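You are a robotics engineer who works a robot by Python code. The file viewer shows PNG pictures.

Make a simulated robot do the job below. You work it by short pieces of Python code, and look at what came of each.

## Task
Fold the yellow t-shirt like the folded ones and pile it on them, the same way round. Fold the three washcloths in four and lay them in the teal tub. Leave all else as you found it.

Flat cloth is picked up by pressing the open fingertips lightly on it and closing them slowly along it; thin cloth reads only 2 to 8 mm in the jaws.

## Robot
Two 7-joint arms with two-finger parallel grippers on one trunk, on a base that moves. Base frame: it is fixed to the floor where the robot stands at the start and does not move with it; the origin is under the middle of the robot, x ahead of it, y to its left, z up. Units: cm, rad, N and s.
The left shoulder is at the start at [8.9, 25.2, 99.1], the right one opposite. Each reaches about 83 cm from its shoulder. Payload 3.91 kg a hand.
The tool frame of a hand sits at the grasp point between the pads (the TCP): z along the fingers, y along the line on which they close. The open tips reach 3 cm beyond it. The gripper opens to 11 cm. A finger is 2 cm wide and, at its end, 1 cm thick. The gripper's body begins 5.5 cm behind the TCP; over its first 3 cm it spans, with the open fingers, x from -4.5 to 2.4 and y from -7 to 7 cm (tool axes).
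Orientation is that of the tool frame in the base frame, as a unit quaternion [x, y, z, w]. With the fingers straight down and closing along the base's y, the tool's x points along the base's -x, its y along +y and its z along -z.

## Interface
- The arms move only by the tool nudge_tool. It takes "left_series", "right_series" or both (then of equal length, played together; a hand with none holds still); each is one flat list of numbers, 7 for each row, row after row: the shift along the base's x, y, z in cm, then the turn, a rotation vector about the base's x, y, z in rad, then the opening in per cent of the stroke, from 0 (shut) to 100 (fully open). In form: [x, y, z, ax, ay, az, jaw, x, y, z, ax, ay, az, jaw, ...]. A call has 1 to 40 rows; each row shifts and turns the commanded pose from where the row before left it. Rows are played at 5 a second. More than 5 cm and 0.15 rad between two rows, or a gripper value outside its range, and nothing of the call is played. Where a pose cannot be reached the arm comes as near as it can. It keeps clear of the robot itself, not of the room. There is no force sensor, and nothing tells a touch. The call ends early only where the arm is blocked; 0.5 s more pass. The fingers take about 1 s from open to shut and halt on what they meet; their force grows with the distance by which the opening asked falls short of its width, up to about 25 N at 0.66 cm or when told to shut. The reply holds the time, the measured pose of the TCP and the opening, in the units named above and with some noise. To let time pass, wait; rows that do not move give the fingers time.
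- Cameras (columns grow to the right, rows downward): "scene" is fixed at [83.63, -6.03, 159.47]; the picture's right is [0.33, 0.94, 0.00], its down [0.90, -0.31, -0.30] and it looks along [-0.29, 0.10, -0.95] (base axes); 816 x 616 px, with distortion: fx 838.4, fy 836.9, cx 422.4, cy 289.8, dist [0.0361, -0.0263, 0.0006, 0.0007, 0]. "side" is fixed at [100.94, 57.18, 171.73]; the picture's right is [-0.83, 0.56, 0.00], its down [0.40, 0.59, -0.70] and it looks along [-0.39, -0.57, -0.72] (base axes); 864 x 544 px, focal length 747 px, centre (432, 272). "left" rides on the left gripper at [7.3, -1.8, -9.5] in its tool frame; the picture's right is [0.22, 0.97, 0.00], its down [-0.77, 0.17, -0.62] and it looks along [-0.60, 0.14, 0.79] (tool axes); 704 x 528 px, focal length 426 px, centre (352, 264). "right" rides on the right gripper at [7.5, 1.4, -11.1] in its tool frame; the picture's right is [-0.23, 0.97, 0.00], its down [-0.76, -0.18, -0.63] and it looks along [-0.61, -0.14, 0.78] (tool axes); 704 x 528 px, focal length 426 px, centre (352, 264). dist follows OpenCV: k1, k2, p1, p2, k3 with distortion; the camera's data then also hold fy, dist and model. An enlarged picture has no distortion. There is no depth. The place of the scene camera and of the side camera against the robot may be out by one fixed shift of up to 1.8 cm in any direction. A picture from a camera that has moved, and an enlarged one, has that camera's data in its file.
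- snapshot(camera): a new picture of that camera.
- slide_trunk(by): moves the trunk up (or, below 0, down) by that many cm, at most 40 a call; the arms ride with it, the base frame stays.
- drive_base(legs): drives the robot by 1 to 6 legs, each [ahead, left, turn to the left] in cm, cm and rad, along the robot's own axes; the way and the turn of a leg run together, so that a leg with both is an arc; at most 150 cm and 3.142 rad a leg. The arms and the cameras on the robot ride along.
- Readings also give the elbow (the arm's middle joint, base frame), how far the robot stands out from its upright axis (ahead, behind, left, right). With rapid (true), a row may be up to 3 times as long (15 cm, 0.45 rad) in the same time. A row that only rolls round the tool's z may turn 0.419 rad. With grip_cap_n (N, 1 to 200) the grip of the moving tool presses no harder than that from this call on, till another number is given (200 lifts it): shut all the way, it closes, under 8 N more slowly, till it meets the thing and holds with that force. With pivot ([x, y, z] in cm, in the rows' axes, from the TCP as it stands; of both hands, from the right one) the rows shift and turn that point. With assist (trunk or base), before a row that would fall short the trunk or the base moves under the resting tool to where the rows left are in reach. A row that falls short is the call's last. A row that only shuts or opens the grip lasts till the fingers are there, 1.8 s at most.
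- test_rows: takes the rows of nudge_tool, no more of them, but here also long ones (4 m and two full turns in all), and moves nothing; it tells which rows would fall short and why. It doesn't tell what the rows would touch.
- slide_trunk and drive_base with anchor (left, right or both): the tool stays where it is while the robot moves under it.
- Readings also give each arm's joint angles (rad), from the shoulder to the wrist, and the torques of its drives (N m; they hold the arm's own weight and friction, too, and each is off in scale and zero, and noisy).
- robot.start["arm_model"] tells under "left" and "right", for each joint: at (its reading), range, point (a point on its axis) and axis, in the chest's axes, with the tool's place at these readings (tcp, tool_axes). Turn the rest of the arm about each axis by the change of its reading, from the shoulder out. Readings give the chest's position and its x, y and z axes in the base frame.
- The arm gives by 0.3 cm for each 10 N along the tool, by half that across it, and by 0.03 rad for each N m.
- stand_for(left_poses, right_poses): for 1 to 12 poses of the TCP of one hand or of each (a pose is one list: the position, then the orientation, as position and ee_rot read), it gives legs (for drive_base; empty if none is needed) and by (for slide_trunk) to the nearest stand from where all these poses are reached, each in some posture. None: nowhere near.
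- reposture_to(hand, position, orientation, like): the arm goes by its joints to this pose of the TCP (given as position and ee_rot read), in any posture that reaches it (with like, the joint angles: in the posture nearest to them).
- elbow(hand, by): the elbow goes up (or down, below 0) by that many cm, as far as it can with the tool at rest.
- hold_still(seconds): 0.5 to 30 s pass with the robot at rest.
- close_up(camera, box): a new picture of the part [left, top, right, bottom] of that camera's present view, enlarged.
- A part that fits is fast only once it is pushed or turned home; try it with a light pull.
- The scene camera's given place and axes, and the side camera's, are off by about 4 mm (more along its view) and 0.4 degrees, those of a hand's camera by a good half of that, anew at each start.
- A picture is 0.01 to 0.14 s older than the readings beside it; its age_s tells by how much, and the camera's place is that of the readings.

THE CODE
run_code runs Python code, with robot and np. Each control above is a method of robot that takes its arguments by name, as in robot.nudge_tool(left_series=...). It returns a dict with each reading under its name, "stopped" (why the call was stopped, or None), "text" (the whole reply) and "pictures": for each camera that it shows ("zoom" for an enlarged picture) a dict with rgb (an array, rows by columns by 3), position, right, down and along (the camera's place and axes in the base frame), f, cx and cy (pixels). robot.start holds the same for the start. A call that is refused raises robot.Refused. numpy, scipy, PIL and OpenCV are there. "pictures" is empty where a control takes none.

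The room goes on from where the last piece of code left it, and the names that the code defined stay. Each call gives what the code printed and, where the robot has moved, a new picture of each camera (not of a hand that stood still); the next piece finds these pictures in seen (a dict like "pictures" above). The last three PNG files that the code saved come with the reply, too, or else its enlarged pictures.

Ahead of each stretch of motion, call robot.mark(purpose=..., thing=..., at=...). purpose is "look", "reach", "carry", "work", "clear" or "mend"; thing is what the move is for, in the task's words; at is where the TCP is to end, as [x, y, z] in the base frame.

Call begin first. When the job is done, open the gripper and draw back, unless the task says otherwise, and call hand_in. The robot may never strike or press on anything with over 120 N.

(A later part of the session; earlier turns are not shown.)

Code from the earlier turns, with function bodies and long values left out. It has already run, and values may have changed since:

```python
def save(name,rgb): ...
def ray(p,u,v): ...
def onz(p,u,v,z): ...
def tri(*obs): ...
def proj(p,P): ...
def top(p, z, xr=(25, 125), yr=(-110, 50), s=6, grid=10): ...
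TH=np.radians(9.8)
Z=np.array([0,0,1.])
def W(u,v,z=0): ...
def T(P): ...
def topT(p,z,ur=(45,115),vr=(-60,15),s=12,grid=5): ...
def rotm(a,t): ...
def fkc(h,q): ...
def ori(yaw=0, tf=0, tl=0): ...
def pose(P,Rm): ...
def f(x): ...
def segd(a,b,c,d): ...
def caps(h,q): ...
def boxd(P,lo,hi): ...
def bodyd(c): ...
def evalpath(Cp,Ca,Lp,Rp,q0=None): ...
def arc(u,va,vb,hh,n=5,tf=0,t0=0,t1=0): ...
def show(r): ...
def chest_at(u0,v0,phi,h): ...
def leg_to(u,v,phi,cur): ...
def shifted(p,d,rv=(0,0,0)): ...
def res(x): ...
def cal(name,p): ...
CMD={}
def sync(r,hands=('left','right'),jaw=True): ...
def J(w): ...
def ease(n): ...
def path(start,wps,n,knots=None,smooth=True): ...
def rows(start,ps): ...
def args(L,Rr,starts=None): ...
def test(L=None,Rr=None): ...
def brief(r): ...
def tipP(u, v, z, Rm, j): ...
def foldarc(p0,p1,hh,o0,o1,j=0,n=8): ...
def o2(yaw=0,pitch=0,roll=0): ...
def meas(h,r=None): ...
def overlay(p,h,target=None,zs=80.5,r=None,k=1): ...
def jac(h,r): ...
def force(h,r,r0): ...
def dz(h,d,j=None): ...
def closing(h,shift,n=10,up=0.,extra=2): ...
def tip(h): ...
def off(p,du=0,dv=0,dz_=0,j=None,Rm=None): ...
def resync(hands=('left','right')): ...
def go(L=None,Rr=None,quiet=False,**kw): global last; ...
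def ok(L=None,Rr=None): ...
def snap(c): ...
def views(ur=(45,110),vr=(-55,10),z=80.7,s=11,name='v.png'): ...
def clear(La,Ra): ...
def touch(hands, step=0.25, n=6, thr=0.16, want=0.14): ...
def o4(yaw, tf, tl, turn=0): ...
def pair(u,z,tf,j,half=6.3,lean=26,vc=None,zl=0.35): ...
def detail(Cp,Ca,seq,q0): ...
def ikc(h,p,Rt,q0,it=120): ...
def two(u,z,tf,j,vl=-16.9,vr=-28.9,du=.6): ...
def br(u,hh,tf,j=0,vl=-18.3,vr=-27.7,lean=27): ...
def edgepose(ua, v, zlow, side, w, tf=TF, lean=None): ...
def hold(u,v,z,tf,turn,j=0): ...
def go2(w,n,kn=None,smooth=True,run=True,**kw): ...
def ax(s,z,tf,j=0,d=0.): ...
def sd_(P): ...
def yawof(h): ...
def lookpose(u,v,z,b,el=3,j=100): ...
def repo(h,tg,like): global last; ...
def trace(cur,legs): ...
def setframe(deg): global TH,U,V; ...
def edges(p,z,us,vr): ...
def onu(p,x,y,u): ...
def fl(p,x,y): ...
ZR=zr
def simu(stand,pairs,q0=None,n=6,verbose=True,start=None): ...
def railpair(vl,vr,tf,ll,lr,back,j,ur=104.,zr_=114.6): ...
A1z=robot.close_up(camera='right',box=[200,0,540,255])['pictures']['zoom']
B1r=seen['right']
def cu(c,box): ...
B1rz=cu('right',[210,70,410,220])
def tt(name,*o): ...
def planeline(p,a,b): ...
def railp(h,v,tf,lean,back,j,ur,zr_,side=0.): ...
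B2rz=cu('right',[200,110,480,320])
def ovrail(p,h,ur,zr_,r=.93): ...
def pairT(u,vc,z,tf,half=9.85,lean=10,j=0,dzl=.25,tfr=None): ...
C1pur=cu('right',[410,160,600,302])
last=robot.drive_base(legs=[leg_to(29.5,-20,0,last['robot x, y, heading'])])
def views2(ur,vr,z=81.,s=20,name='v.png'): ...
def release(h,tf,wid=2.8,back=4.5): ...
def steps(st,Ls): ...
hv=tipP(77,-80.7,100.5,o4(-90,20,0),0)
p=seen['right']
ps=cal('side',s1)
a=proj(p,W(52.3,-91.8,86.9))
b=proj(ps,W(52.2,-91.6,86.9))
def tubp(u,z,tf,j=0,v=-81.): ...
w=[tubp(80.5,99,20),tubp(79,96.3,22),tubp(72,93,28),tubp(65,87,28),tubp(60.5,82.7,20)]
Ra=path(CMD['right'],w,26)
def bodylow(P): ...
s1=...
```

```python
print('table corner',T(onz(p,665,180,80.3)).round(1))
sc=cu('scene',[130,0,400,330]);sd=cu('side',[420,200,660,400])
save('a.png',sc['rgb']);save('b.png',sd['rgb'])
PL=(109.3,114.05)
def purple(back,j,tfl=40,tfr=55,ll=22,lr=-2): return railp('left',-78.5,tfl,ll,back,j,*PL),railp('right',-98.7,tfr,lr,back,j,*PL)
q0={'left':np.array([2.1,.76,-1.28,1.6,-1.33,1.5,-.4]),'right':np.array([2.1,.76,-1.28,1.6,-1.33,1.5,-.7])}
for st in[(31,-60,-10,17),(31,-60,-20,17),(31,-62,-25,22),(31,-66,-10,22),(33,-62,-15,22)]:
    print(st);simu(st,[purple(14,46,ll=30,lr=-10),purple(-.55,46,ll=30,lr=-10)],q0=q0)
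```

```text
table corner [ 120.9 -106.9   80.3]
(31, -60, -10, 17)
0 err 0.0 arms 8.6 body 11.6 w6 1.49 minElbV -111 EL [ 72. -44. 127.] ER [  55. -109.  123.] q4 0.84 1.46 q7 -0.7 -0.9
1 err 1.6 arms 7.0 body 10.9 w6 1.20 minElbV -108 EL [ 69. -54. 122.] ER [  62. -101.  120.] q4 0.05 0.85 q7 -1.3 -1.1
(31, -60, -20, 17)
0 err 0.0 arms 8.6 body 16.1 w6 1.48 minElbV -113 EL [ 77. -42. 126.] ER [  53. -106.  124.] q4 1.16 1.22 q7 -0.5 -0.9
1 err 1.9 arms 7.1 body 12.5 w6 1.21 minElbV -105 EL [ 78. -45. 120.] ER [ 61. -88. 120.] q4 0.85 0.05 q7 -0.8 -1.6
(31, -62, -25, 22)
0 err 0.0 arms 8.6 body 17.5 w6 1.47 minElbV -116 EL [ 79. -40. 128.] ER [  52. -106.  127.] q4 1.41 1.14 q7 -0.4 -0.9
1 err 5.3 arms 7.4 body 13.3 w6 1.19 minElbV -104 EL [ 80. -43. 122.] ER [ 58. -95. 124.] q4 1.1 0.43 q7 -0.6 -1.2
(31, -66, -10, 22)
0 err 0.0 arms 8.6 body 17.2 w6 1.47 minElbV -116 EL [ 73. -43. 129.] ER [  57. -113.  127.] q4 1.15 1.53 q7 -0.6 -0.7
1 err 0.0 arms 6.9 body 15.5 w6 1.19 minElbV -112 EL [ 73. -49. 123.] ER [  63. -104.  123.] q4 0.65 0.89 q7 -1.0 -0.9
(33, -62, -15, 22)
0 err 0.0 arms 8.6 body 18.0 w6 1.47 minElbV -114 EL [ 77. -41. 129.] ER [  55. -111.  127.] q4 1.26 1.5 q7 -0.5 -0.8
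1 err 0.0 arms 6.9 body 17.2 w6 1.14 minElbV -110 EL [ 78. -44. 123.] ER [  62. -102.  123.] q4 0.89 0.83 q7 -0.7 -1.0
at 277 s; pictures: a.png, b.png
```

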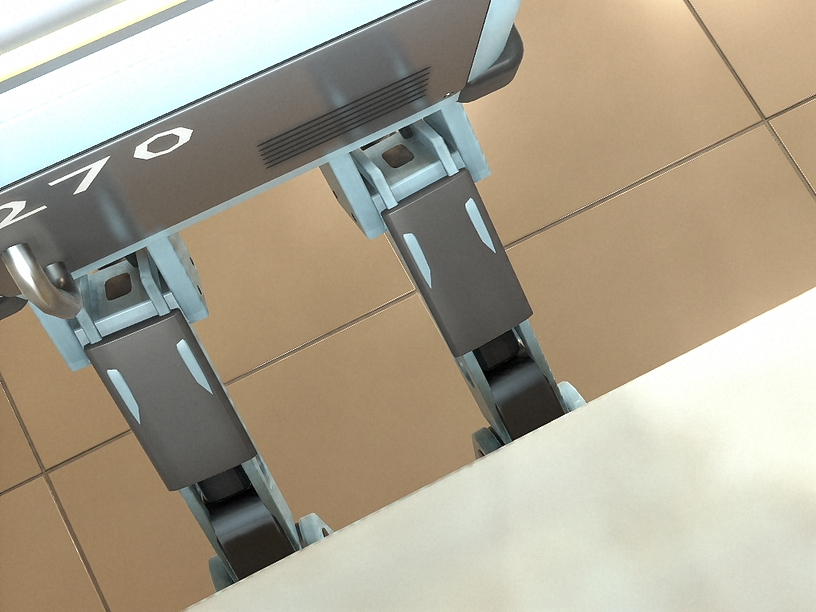

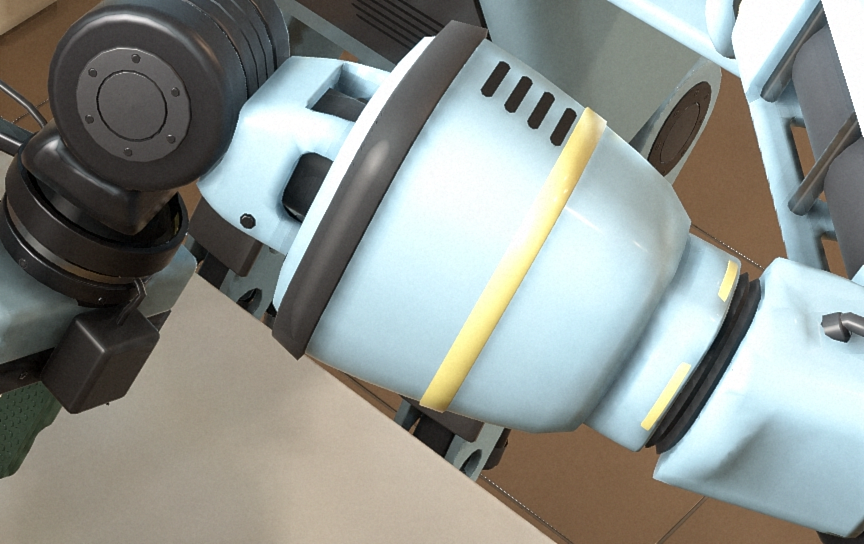

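```python
SC=cal('scene',snap('scene'));SD=cal('side',snap('side'))
tt('chest bottom bumper',(SC,298,33),(SD,590,268))
tt('thigh cover low left',(SC,306,105),(SD,562,326))
tt('thigh cover top left',(SC,285,57),(SD,580,287))
print(T(last['chest position']),last['left_joint angles'],last['right_joint angles'])
def simq(stand,pairs,q0,n=4):
    Cp,Ca=chest_at(*stand);q=dict(q0);res=[]
    for i,pr_ in enumerate(pairs):
        worst=0;c={}
        for h,tg in zip(('left','right'),pr_):
            x,Rx,_,_=fkc(h,q[h])
            for P,Rm,_ in path((Cp+Ca@x,Ca@Rx,0),[tg],8 if i==0 else 2,smooth=False):
                q[h],ep,er=ikc(h,Ca.T@(P-Cp),Ca.T@Rm,q[h],60)
            worst=max(worst,ep+20*er);c[h]=caps(h,q[h])
        da=min(segd(a,b,e,f_)-r1_-r2_ for a,b,r1_ in c['left'] for e,f_,r2_ in c['right'])
        pts=fkc('right',q['right'])[2]
        res.append((worst,da,T(Cp+Ca@pts[3])[1],min(q['left'][3],q['right'][3])))
    r=np.array(res);return r[:,0].max(),r[:,1].min(),r[:,2].min(),r[:,3].min()
q0={h:np.array(last[h+'_joint angles']) for h in('left','right')}
def purp(back,vl,vr,ll,lr,tfl=40,tfr=55): return railp('left',vl,tfl,ll,back,46,*PL),railp('right',vr,tfr,lr,back,46,*PL)
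out=[]
for u0 in(34,38):
  for v0 in(-44,-50,-56):
    for phi in(-8,-16,-24):
      for vr,ll,lr in((-97,32,-14),(-94,32,-6)):
        r=simq((u0,v0,phi,20),[purp(7,-78.7,vr,ll,lr),purp(-.55,-78.7,vr,ll,lr)],q0)
        if r[0]<.3:print(u0,v0,phi,vr,np.round(r,2))
```

```text
chest bottom bumper [28.1  -4.83 81.79] [0.45, 0.45]
thigh cover low left [29.48 -6.26 67.8 ] [1.65, 1.65]
thigh cover top left [26.39 -6.49 75.15] [1.06, 1.06]
[ 33.63 -19.83 116.53] [1.943, 0.89, -1.274, 2.14, -1.824, 1.491, -0.374] [1.885, 1.963, -1.885, 1.911, -1.653, 0.808, -1.625]
34 -56 -16 -97 [   0.      5.19 -102.8     0.72]
34 -56 -16 -94 [   0.      3.7  -103.11    0.72]
34 -56 -24 -97 [  0.25   5.18 -99.09   0.19]
34 -56 -24 -94 [  0.01   3.7  -99.51   0.33]
38 -44 -24 -97 [  0.     5.19 -93.08   0.45]
38 -44 -24 -94 [  0.01   3.7  -93.42   0.52]
38 -50 -16 -97 [   0.01    5.19 -101.33    0.68]
38 -50 -16 -94 [   0.01    3.7  -101.56    0.68]
38 -50 -24 -97 [  0.     5.2  -98.35   0.73]
38 -50 -24 -94 [  0.     3.7  -98.66   0.78]
38 -56 -8 -97 [   0.      5.19 -107.72    0.69]
38 -56 -8 -94 [   0.      3.7  -107.91    0.69]
38 -56 -16 -97 [   0.01    5.19 -105.67    1.02]
38 -56 -16 -94 [   0.01    3.7  -105.91    1.02]
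38 -56 -24 -97 [   0.      5.19 -102.82    0.87]
38 -56 -24 -94 [   0.      3.7  -103.13    0.9 ]
at 277 s; pictures: none, as the robot has not moved
```

```python
for u0 in(39,41):
  for v0 in(-44,-47,-50):
    for phi in(-20,-24,-28):
      for ll,lr in((20,0),(25,-6)):
        r=simq((u0,v0,phi,17),[purp(7,-78.7,-97.3,ll,lr),purp(-.55,-78.7,-97.3,ll,lr)],q0)
        if r[0]<.3 and r[2]>-99:print(u0,v0,phi,ll,np.round(r,2))
save('a.png',C1pur['rgb']);save('b.png',A1z['rgb'][::-1,::-1])
tt('pFL',(C1pur,60,147),(B1rz,198,384));tt('pFL',(C1pur,60,147),(B2rz,178,345));tt('pBL',(C1pur,160,133),(B2rz,228,320));tt('pBL',(C1pur,160,133),fl(ZR,415,348));tt('pFL',(C1pur,60,147),fl(ZR,427,367))
print('FR',[onu(*fl(A1z,647,515),u).round(1) for u in(107,108,109)])
```

```text
39 -44 -24 25 [  0.01   4.9  -94.29   0.47]
39 -47 -20 25 [  0.     4.9  -98.82   0.56]
39 -47 -24 20 [  0.01   4.75 -97.36   0.54]
39 -47 -24 25 [  0.01   4.9  -97.22   0.66]
39 -47 -28 25 [  0.01   4.9  -95.26   0.24]
39 -50 -28 20 [  0.     4.75 -98.32   0.39]
39 -50 -28 25 [  0.01   4.9  -98.09   0.54]
41 -44 -20 25 [  0.01   4.9  -97.35   0.39]
41 -44 -24 20 [  0.01   4.75 -95.94   0.52]
41 -44 -24 25 [  0.01   4.9  -95.9    0.69]
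41 -44 -28 20 [  0.22   4.71 -94.03   0.19]
41 -44 -28 25 [  0.01   4.9  -94.1    0.48]
41 -47 -24 20 [  0.01   4.75 -98.93   0.78]
41 -47 -24 25 [  0.     4.9  -98.73   0.86]
41 -47 -28 20 [  0.     4.75 -97.18   0.55]
41 -47 -28 25 [  0.     4.9  -97.05   0.67]
pFL [107.66 -75.39 102.28] [0.09, 0.09]
pFL [109.56 -76.76 100.43] [0.36, 0.36]
pBL [110.1  -75.75 103.61] [0.02, 0.02]
pBL [109.69 -75.8  103.83] [0.25, 0.25]
pFL [107.89 -75.77 101.96] [0.3, 0.3]
FR [array([107. , -99.9, 100.8]), array([ 108. , -100.7,   99.7]), array([ 109. , -101.6,   98.6])]
at 277 s; pictures: a.png, b.png
```

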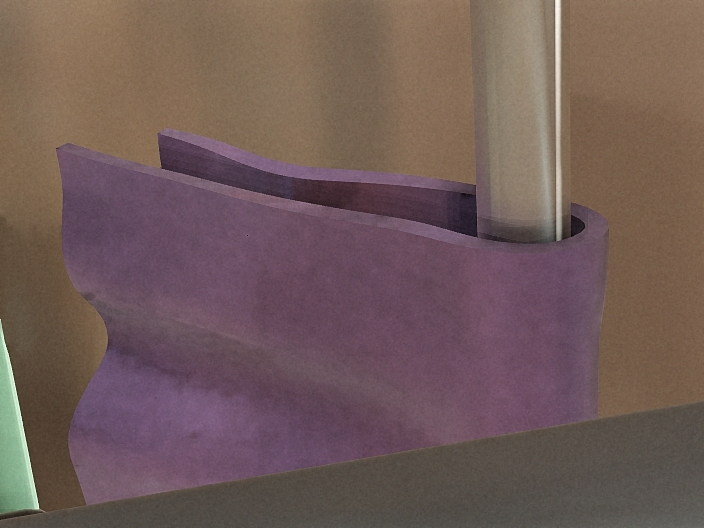

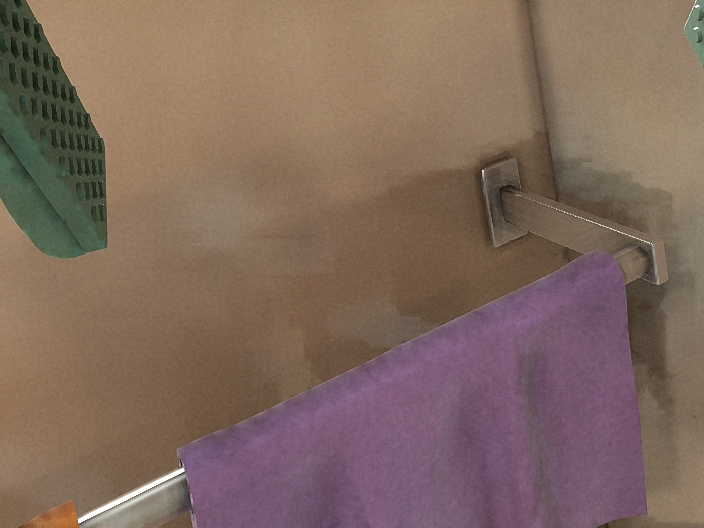

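```python
print([onu(*fl(ZR,x,y),107.7).round(1) for x,y in[(427,367),(470,353),(510,349),(550,341)]])
print([onu(B1r,x,y,107.7).round(1) for x,y in[(287,262),(297,285),(303,313)]])
for u0 in(35,38,41):
  for v0 in(-42,-46,-50):
    for phi in(-20,-26,-32):
      for ll,lr in((18,-6),):
        r=simq((u0,v0,phi,17),[purp(7,-78.7,-97.5,ll,lr,57,88),purp(-.55,-78.7,-97.5,ll,lr,57,88)],q0)
        if r[0]<.3 and r[2]>-100:print(u0,v0,phi,ll,np.round(r,2))
```

```text
[array([107.7, -76. , 101.9]), array([107.7, -81.5, 102.3]), array([107.7, -86.6, 101.7]), array([107.7, -91.8, 101.4])]
[array([107.7, -86.1, 100.7]), array([107.7, -89.3, 101.1]), array([107.7, -93.9, 100.4])]
35 -46 -26 18 [  0.     5.51 -97.85   0.59]
35 -50 -32 18 [  0.05   5.5  -98.52   0.19]
38 -42 -26 18 [  0.01   5.51 -96.09   0.57]
38 -46 -26 18 [  0.01   5.51 -99.54   0.9 ]
38 -46 -32 18 [  0.     5.51 -97.51   0.6 ]
41 -42 -20 18 [  0.17   5.59 -98.98   0.44]
41 -42 -26 18 [  0.01   5.51 -97.6    0.79]
41 -42 -32 18 [  0.01   5.51 -95.62   0.73]
41 -46 -32 18 [  0.01   5.51 -99.18   0.91]
at 277 s; pictures: none, as the robot has not moved
```

```python
def standnow():
    c=last['robot x, y, heading'];t=T([c[0],c[1],0]);return t[0],t[1],np.degrees(c[2]-TH)
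def xfer(p,st,now=None):
    # a pose meant for the stand st, as it has to be at the present stand
    now=now or standnow();Rr_=rotm(Z,np.radians(now[2]-st[2]))
    return (W(now[0],now[1])+Rr_@(p[0]-W(st[0],st[1])),Rr_@p[1],p[2])
STP=(39,-43.5,-27)
dl=tipP(93,-70,123,o4(90,57,-18),46);dr=tipP(91,-89,116,o4(-90,80,-6),46)
xl,xr=xfer(dl,STP),xfer(dr,STP);print(T(xl[0]),T(xr[0]))
p=CMD['right'];ra=(p[0]+W(-.4,0,.6),p[1],J(4));rb=(ra[0]+W(-1.8,0,4),p[1],J(4.4));rc=(ra[0]+W(-.5,0,12),o4(-90,22,0),46)
r1=path(p,[ra],5,smooth=False)
Ra=r1+path(ra,[rb,rc,tipP(76,-62,106,o4(-80,48,0,8),46),xr],30,[0,.17,.33,.68,1]);La=[CMD['left']]*15+path(CMD['left'],[xl],20)
print(clear(La,Ra),steps(CMD['right'],Ra),steps(CMD['left'],La),[round(bodylow(x),1) for x in Ra[:10]])
q=simu(None,[(None,rc),(None,Ra[22]),(xl,xr)])
simu(STP+(17,),[(dl,dr),purp(4.5,-78.7,-97.5,18,-6,57,88),purp(-.55,-78.7,-97.5,18,-6,57,88)],q0=q)
lg=[leg_to(*STP,last['robot x, y, heading'])];print(lg,trace(last['robot x, y, heading'],lg))
```

```text
[ 87.14 -19.51 124.55] [ 93.71 -38.17 116.52]
(0.0, 9.9, 12.2, 1.64, 1.74) (4.2, 0.077) (1.87, 0.046) [1.7, 1.8, 1.9, 2.2, 2.3, 2.5, 2.9, 3.4, 4.0, 4.8]
0 err 0.0 arms 38.4 body 16.1 w6 1.49 minElbV -77 EL [ 59.  29. 115.] ER [ 21. -75. 117.] q4 2.14 2.01 q7 -0.4 -1.7
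1 err 0.0 arms 38.4 body 16.1 w6 1.49 minElbV -78 EL [ 59.  29. 115.] ER [ 30. -78. 116.] q4 2.14 2.29 q7 -0.4 -1.3
2 err 0.0 arms 9.9 body 12.2 w6 1.74 minElbV -78 EL [ 67.   8. 127.] ER [ 58. -69. 115.] q4 1.64 1.95 q7 0.0 -0.4
0 err 0.0 arms 9.9 body 10.9 w6 1.75 minElbV -101 EL [ 86. -35. 126.] ER [  43. -101.  115.] q4 1.65 1.96 q7 0.0 -0.5
1 err 0.0 arms 7.6 body 12.5 w6 1.69 minElbV -100 EL [ 83. -42. 122.] ER [ 52. -96. 112.] q4 1.0 1.19 q7 -0.2 -0.5
2 err 0.0 arms 5.5 body 13.7 w6 1.30 minElbV -96 EL [ 83. -43. 120.] ER [ 57. -92. 114.] q4 0.84 0.85 q7 -0.3 -0.5
[[14.869609939444477, -20.881756795148416, -0.4671966313430247]] [[ 32. -24.  -6.]
 [ 35. -29. -11.]
 [ 37. -34. -16.]
 [ 38. -38. -22.]
 [ 39. -44. -27.]]
at 277 s; pictures: none, as the robot has not moved
```

```python
STP=(39,-42.5,-27)
dl=tipP(96,-68,122,o4(90,57,-18),46);dr=tipP(97,-87,115.5,o4(-90,82,-6),46)
xl,xr=xfer(dl,STP),xfer(dr,STP);print(T(xl[0]),T(xr[0]))
Ra=r1+path(ra,[rb,rc,tipP(78,-62,106,o4(-80,48,0,8),46),xr],32,[0,.16,.31,.62,1]);La=[CMD['left']]*17+path(CMD['left'],[xl],20)
print(clear(La,Ra),steps(CMD['right'],Ra),steps(CMD['left'],La))
q=simu(None,[(None,rc),(None,Ra[22]),(xl,xr)])
simu(STP+(17,),[(dl,dr),purp(4.5,-78.7,-97.5,18,-6,57,88),purp(-.55,-78.7,-97.5,18,-6,57,88)],q0=q)
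lg=[leg_to(*STP,last['robot x, y, heading'])]
for s_ in trace(last['robot x, y, heading'],lg):
    print(s_,[T(x[0]+3*x[1][:,2]).round(0) for x in(xfer(dl,STP,s_),xfer(dr,STP,s_))])
```

```text
[ 89.37 -17.27 123.55] [ 98.6  -34.58 115.92]
(0.0, 9.4, 13.7, 1.64, 1.68) (4.7, 0.075) (1.78, 0.046)
0 err 0.0 arms 38.4 body 16.1 w6 1.49 minElbV -77 EL [ 59.  29. 115.] ER [ 21. -75. 117.] q4 2.14 2.01 q7 -0.4 -1.7
1 err 0.0 arms 38.4 body 16.1 w6 1.49 minElbV -78 EL [ 59.  29. 115.] ER [ 32. -78. 116.] q4 2.14 2.25 q7 -0.4 -1.3
2 err 0.0 arms 9.4 body 13.7 w6 1.69 minElbV -78 EL [ 67.  10. 125.] ER [ 62. -65. 114.] q4 1.64 1.74 q7 -0.0 -0.5
0 err 0.0 arms 9.4 body 12.7 w6 1.70 minElbV -98 EL [ 87. -33. 125.] ER [ 48. -98. 113.] q4 1.65 1.76 q7 -0.0 -0.5
1 err 0.0 arms 7.6 body 13.3 w6 1.65 minElbV -98 EL [ 83. -42. 122.] ER [ 52. -95. 113.] q4 0.94 1.16 q7 -0.2 -0.5
2 err 0.0 arms 5.5 body 13.2 w6 1.28 minElbV -95 EL [ 82. -43. 120.] ER [ 57. -91. 115.] q4 0.76 0.8 q7 -0.3 -0.6
Traceback (most recent call last):
  File "code119", line 11, in <module>
    print(s_,[T(x[0]+3*x[1][:,2]).round(0) for x in(xfer(dl,STP,s_),xfer(dr,STP,s_))])
                                                    ~~~~^^^^^^^^^^^
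  File "code118", line 6, in xfer
    now=now or standnow();Rr_=rotm(Z,np.radians(now[2]-st[2]))
        ^^^^^^^^^^^^^^^^^
ValueError: The truth value of an array with more than one element is ambiguous. Use a.any() or a.all()
at 277 s; pictures: none, as the robot has not moved
```

```python
for s_ in trace(last['robot x, y, heading'],lg):
    print(s_,[T(x[0]+3*x[1][:,2]).round(0) for x in(xfer(dl,STP,tuple(s_)),xfer(dr,STP,tuple(s_)))])
robot.mark(purpose='clear',thing='orange washcloth',at=[float(x) for x in xr[0]])
if ok(La,Ra):
    go(La,Ra);print(T(last['right_elbow']))
    s1=cu('side',[60,70,270,210]);save('a.png',s1['rgb'])
```

```text
[ 32. -24.  -6.] [array([ 94., -27., 122.]), array([102., -45., 116.])]
[ 35. -28. -11.] [array([ 97., -37., 122.]), array([103., -55., 116.])]
[ 37. -33. -16.] [array([ 98., -47., 122.]), array([102., -66., 116.])]
[ 38. -38. -22.] [array([ 97., -58., 122.]), array([100., -77., 116.])]
[ 39. -43. -27.] [array([ 96., -68., 122.]), array([ 97., -88., 116.])]
t 285.4 stopped None
left T [ 89.4  -17.25 123.47] err [ 0.03  0.02 -0.08] rot 0.003 w 5.05 tq [17.53, 0.85, 8.82, -0.92, -0.54, -0.05, 0.09]
right T [ 98.62 -34.49 115.93] err [0.02 0.09 0.01] rot 0.006 w 4.99 tq [24.8, 1.15, 7.74, 0.56, -0.65, -0.3, 0.02]
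[ 62.07 -64.91 113.41]
at 285 s; pictures: scene, right, left, side, a.png
```

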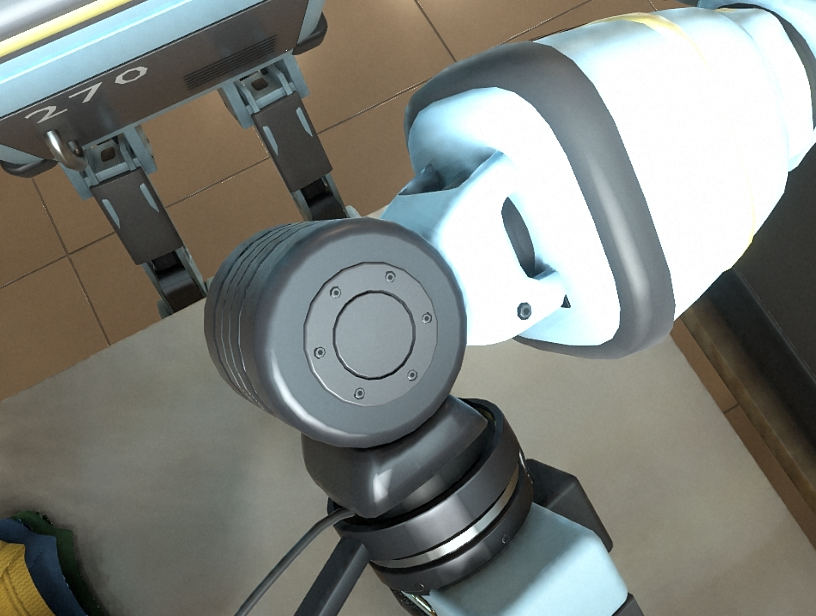

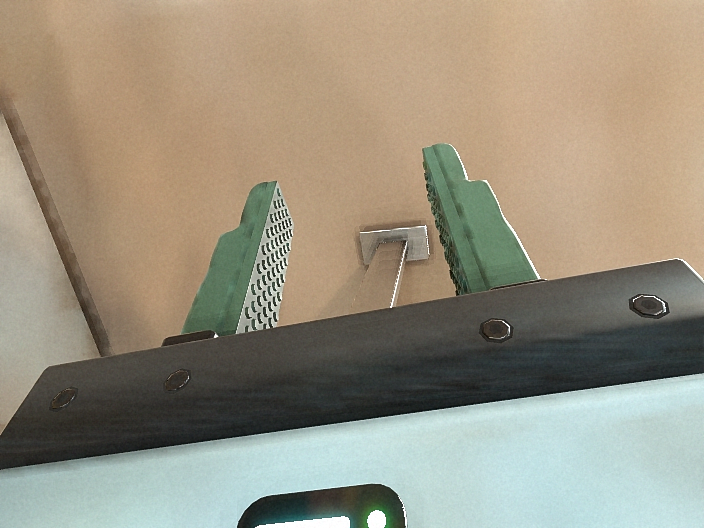

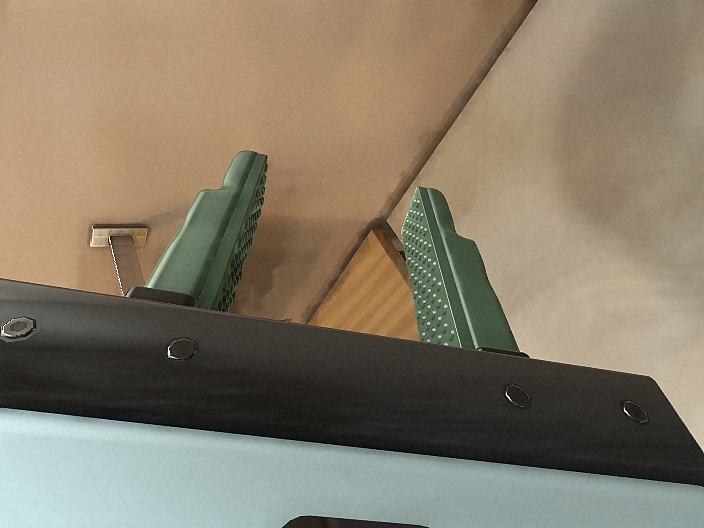

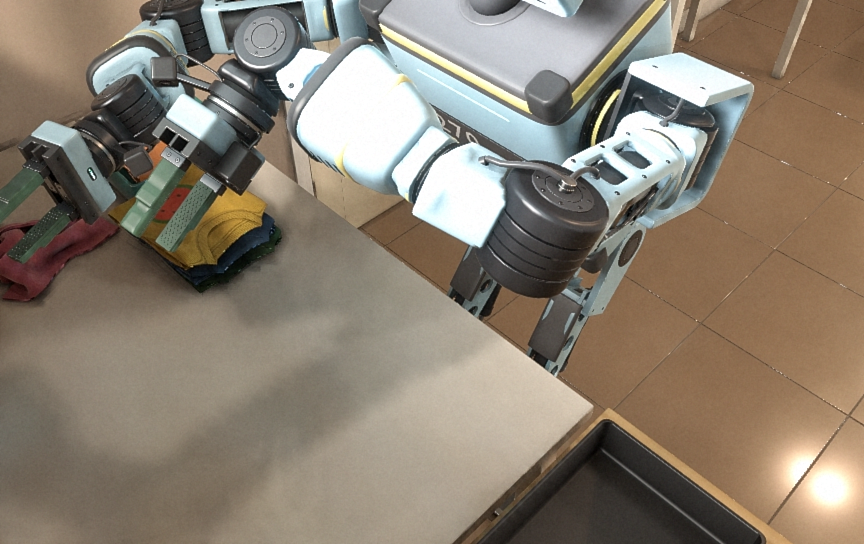

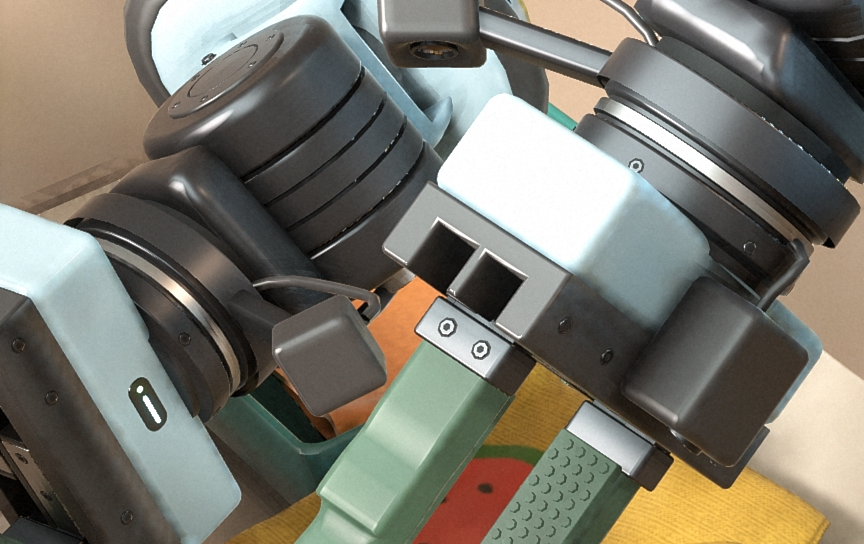

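```python
cur=last['robot x, y, heading'];mid=(33,-38,-22)
m=W(mid[0],mid[1]);lg=[leg_to(*mid,cur),leg_to(*STP,[m[0],m[1],TH+np.radians(mid[2])])]
for s_ in trace(cur,lg):print(s_,[T(x[0]+3*x[1][:,2]).round(0) for x in(xfer(dl,STP,tuple(s_)),xfer(dr,STP,tuple(s_)))])
robot.mark(purpose='reach',thing='purple washcloth',at=[float(x) for x in dr[0]])
last=robot.drive_base(legs=lg);resync()
print(np.round(standnow(),2),last.get('cut short'),last['stopped'],tip('left'),tip('right'),T(last['right_elbow']))
s1=cu('side',[60,70,270,210]);save('a.png',s1['rgb'])
```

```text
[ 31. -23.  -5.] [array([ 93., -25., 122.]), array([101., -43., 116.])]
[ 32. -27.  -9.] [array([ 94., -34., 122.]), array([101., -51., 116.])]
[ 32. -31. -13.] [array([ 93., -42., 122.]), array([ 99., -60., 116.])]
[ 33. -34. -18.] [array([ 93., -50., 122.]), array([ 97., -69., 116.])]
[ 33. -38. -22.] [array([ 92., -58., 122.]), array([ 95., -77., 116.])]
[ 34. -39. -23.] [array([ 93., -60., 122.]), array([ 95., -79., 116.])]
[ 35. -40. -24.] [array([ 93., -62., 122.]), array([ 95., -81., 116.])]
[ 37. -41. -25.] [array([ 95., -64., 122.]), array([ 97., -83., 116.])]
[ 38. -42. -26.] [array([ 95., -67., 122.]), array([ 97., -85., 116.])]
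[ 39. -43. -27.] [array([ 96., -68., 122.]), array([ 97., -88., 116.])]
[ 39.   -42.54 -26.36] None None [ 96.27 -67.21 121.97] [ 97.51 -86.14 115.57] [ 48.39 -97.05 113.4 ]
at 289 s; pictures: scene, right, left, side, a.png
```

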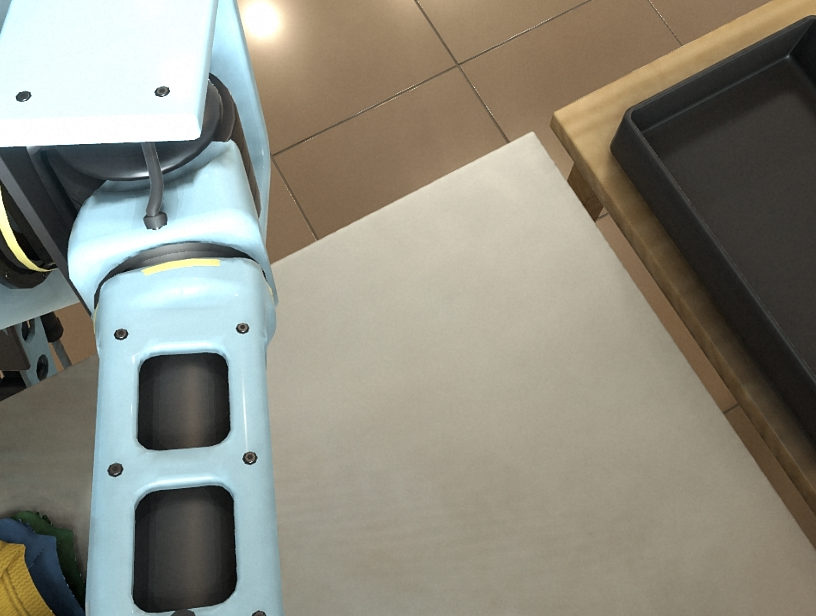

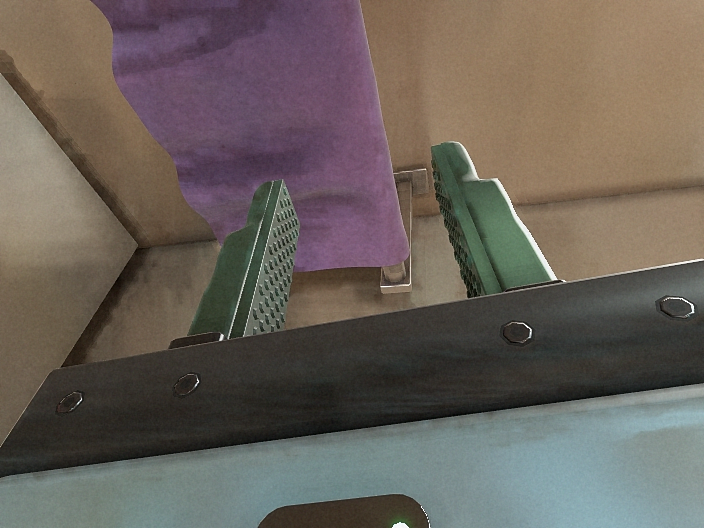

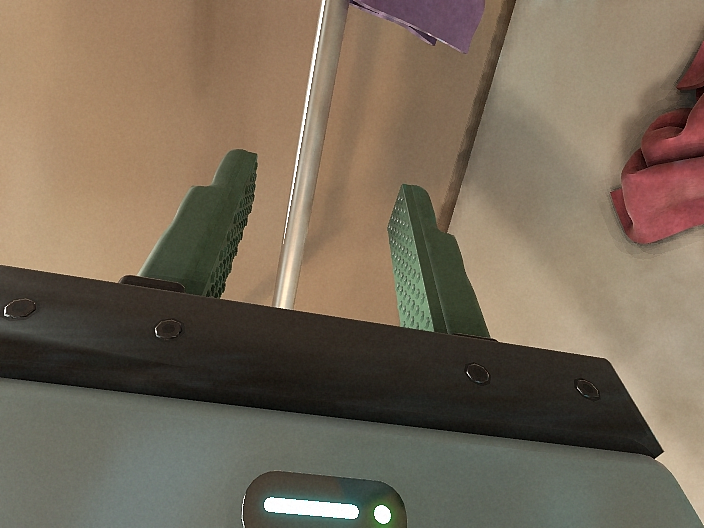

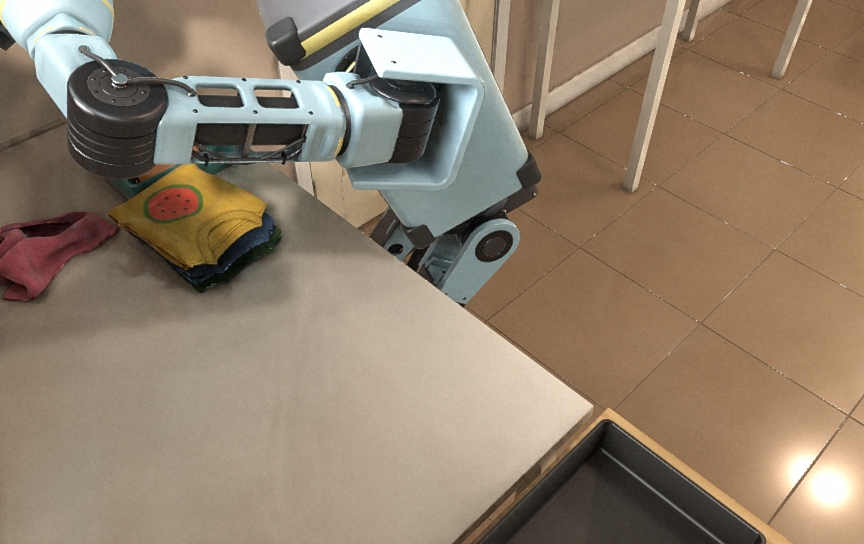

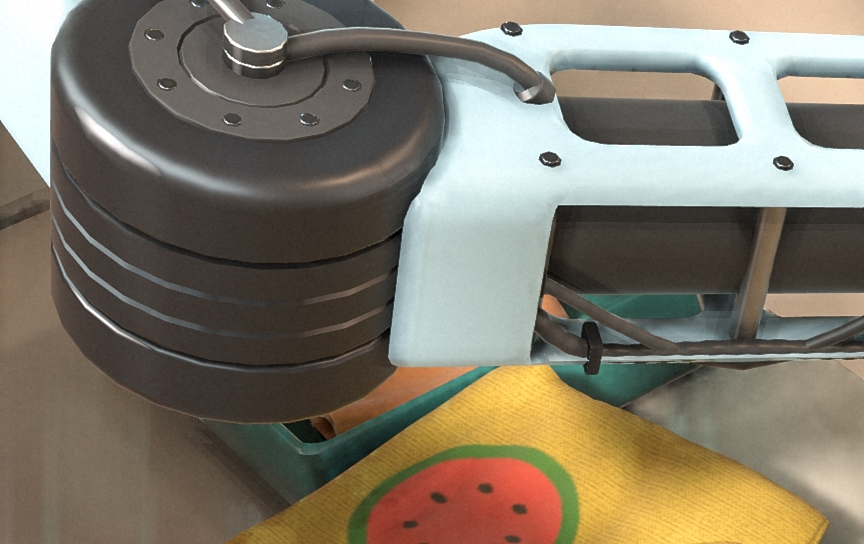

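```python
D1l=seen['left'];D1r=seen['right']
for q in[(92,2),(112,40),(113,75),(140,120),(174,160),(182,195),(205,220),(222,245)]:print(onu(D1r,*q,107.7).round(1))
print('right edge',onu(D1r,300,271,107.9).round(1),onu(D1r,380,266,107.9).round(1),'rail end',onu(D1r,395,282,109.3).round(1))
print('left',onu(D1l,466,53,107.7).round(1),onu(D1l,436,45,110).round(1),onu(D1l,350,2,107.9).round(1))
a=cu('left',[200,0,540,255]);b=cu('right',[200,100,500,325]);D1rz=b
save('a.png',ovrail(a,'left',*PL));save('b.png',ovrail(b,'right',*PL))
D1red=cu('left',[504,30,704,260]);save('c.png',D1red['rgb'])
```

```text
[107.7 -79.9 102. ]
[107.7 -81.7 101.9]
[107.7 -83.4 100.8]
[107.7 -86.1 100.7]
[107.7 -89.1 101.4]
[107.7 -91.8 100.4]
[107.7 -94.3 101. ]
[107.7 -96.9 101.1]
right edge [ 107.9 -100.7  106.4] [ 107.9 -100.9  113. ] rail end [ 109.3 -104.4  113.6]
left [107.7 -75.8 103.4] [110.  -76.  104.4] [107.9 -75.9 114.6]
at 289 s; pictures: a.png, b.png, c.png
```

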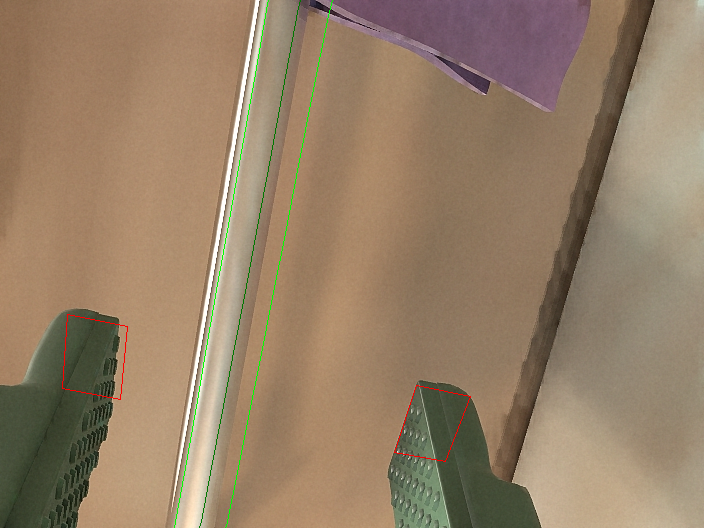

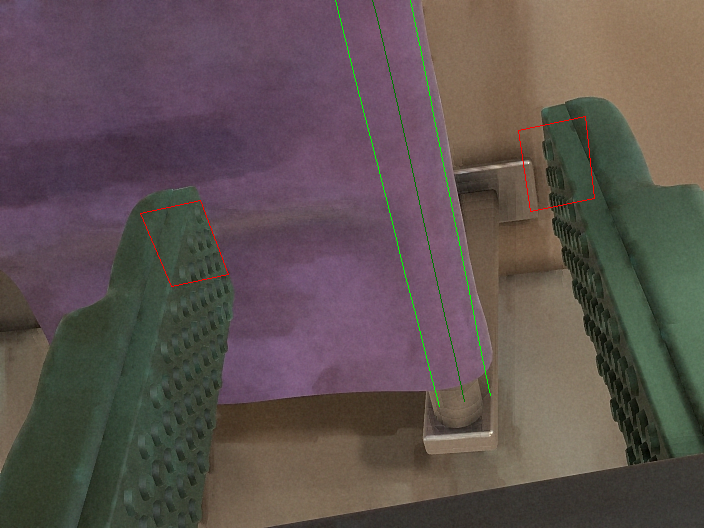

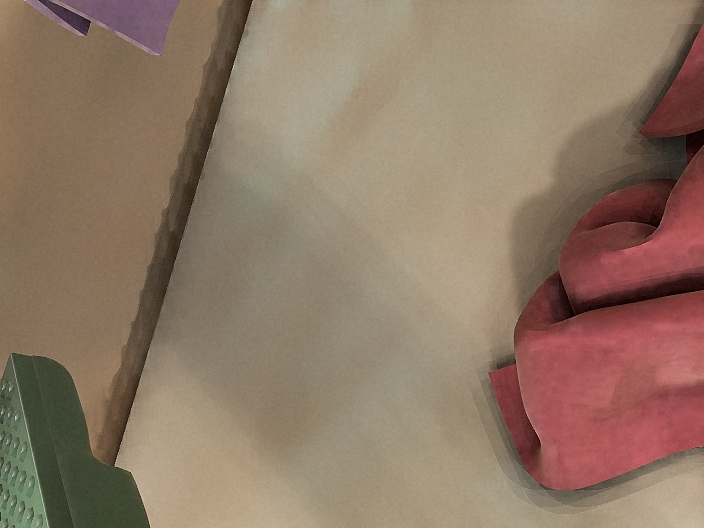

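```python
RL=(109.55,114.4);RR=(109.3,113.85)
pl_=lambda back,j,side=0:railp('left',-78.8,51,18,back,j,*RL,side=side)
pr_=lambda back,j,side=0:railp('right',-97.6,88,-6,back,j,*RR,side=side)
La=path(CMD['left'],[pl_(9,46),pl_(4.5,46)],11);Ra=path(CMD['right'],[pr_(8.5,46),pr_(4.5,46)],11)
print(clear(La,Ra));simu(None,[(pl_(9,46),pr_(8.5,46)),(pl_(4.5,46),pr_(4.5,46)),(pl_(-.55,46),pr_(-.55,46))])
if ok(La+path(La[-1],[pl_(-.55,46)],3),Ra+path(Ra[-1],[pr_(-.55,46)],3)):
    robot.mark(purpose='reach',thing='purple washcloth',at=[float(x) for x in pr_(-.55,0)[0]])
    go(La,Ra);print(T(last['right_elbow']))
    a=cu('left',[210,110,490,320]);b=cu('right',[210,100,490,310])
    save('a.png',ovrail(a,'left',*RL));save('b.png',ovrail(b,'right',*RR))
```

```text
(0.0, 9.4, 12.4, 0.7, 1.66)
0 err 0.0 arms 9.5 body 12.5 w6 1.64 minElbV -97 EL [ 80. -43. 125.] ER [ 48. -97. 112.] q4 0.82 1.35 q7 -0.3 -0.5
1 err 0.0 arms 9.4 body 12.5 w6 1.35 minElbV -97 EL [ 80. -44. 123.] ER [ 52. -95. 113.] q4 0.7 1.14 q7 -0.4 -0.5
2 err 0.0 arms 7.0 body 11.9 w6 1.23 minElbV -94 EL [ 79. -46. 121.] ER [ 58. -90. 115.] q4 0.43 0.77 q7 -0.5 -0.5
t 291.4 stopped None
left T [103.95 -77.97 118.99] err [ 0.11 -0.1  -0.04] rot 0.006 w 5.05 tq [20.02, 2.72, 5.61, 0.55, -0.36, -0.35, 0.14]
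right T [101.88 -97.3  114.11] err [ 0.05 -0.01 -0.  ] rot 0.005 w 4.99 tq [29.2, 1.78, 6.69, 1.59, -0.24, -0.42, 0.08]
[ 52.28 -94.47 111.52]
at 291 s; pictures: scene, right, left, side, a.png, b.png
```

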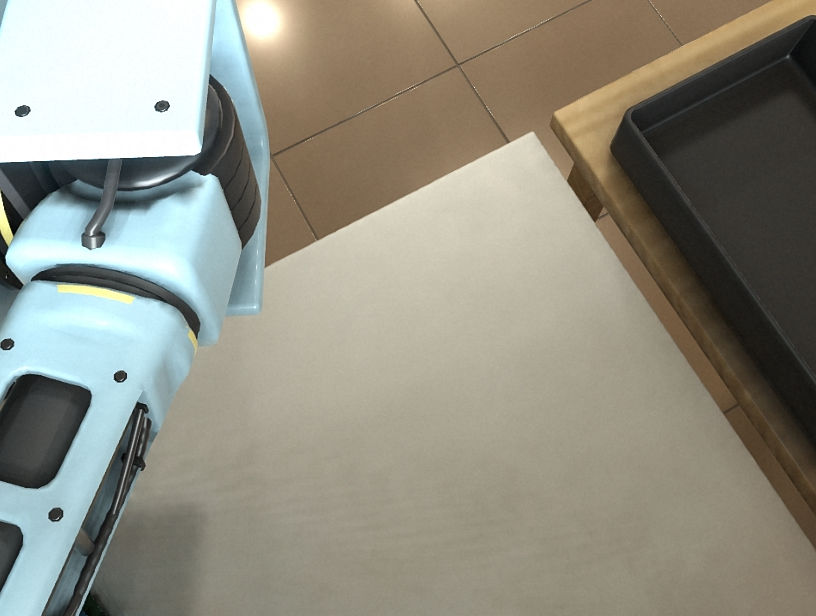

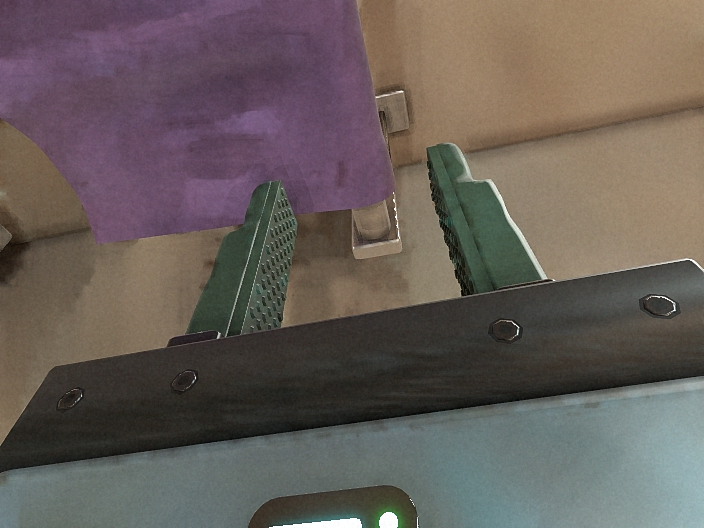

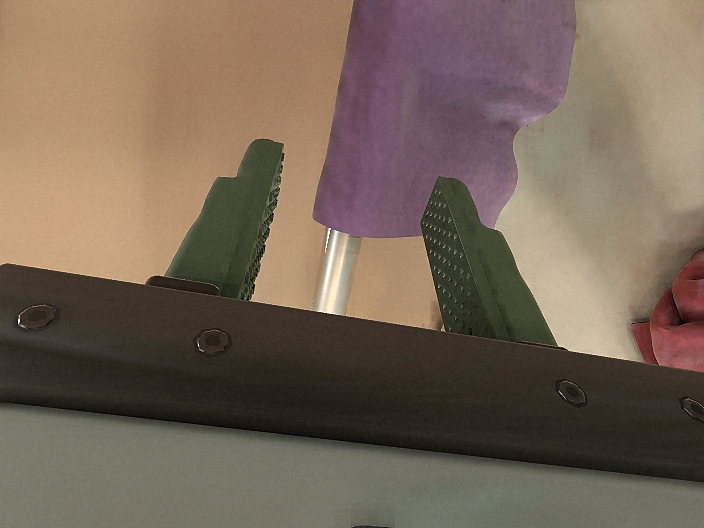

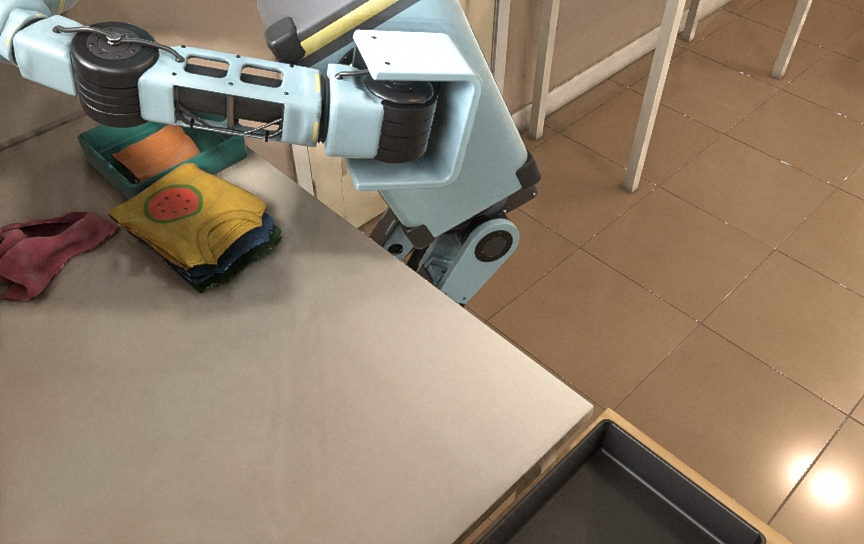

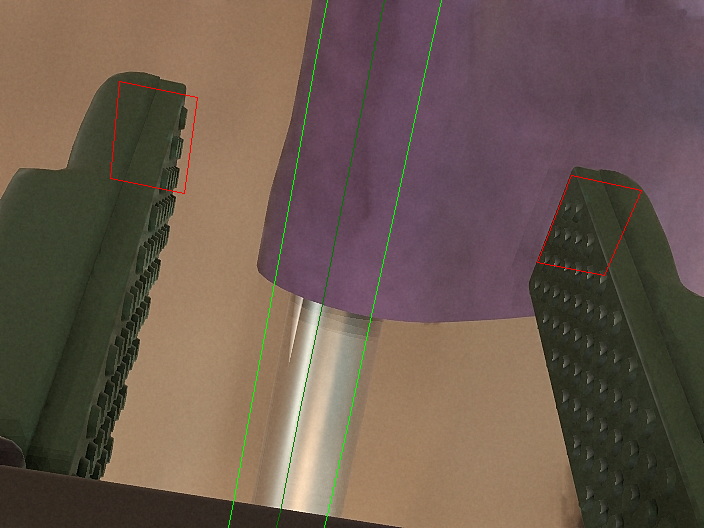

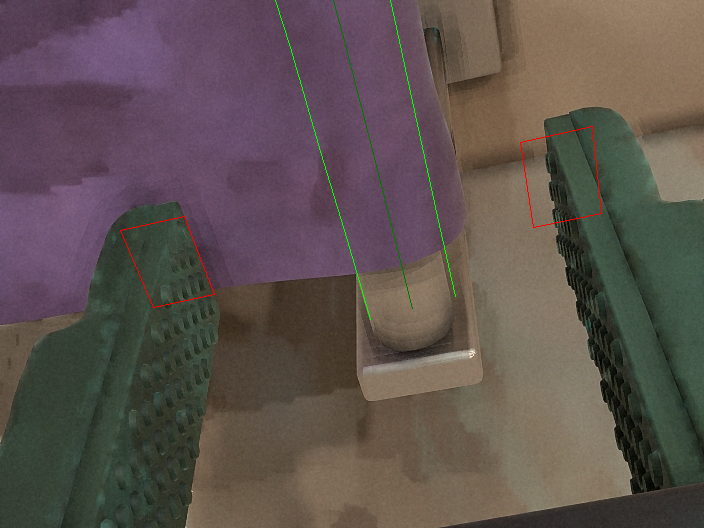

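```python
s1=cu('side',[60,90,270,222]);save('c.png',s1['rgb'])
a2=pl_(-.65,43,-.32);b2=pr_(-.65,43,-.22)
La=path(CMD['left'],[a2],7);Ra=path(CMD['right'],[b2],7)
if ok(La,Ra):
    go(La,Ra);rf=last
    go([(a2[0],a2[1],0)],[(b2[0],b2[1],0)],grip_cap_n=6)
    for h in('left','right'):print(h,force(h,last,rf).round(1))
```

```text
t 293.4 stopped None
left T [107.71 -77.89 115.48] err [ 0.08 -0.02 -0.06] rot 0.007 w 4.8 tq [20.92, 1.81, 3.99, 1.23, -0.29, -0.43, 0.09]
right T [107.   -97.34 113.72] err [ 0.04 -0.06  0.01] rot 0.002 w 4.8 tq [31.78, 0.92, 5.12, 0.2, -0.12, -0.44, 0.02]
t 295.6 stopped None
left T [107.66 -77.91 115.39] err [ 0.02 -0.04 -0.15] rot 0.004 w 2.42 tq [23.14, 2.23, 4.74, 0.58, -0.7, -1.09, 0.04]
right T [106.99 -97.34 113.72] err [ 0.03 -0.06  0.01] rot 0.001 w 2.33 tq [29.98, 0.4, 4.19, 0.27, -0.07, -0.32, -0.01]
left [-2.8  2.1 -3.1]
right [-1.3 -0.2  2.3]
at 296 s; pictures: scene, right, left, side, c.png
```

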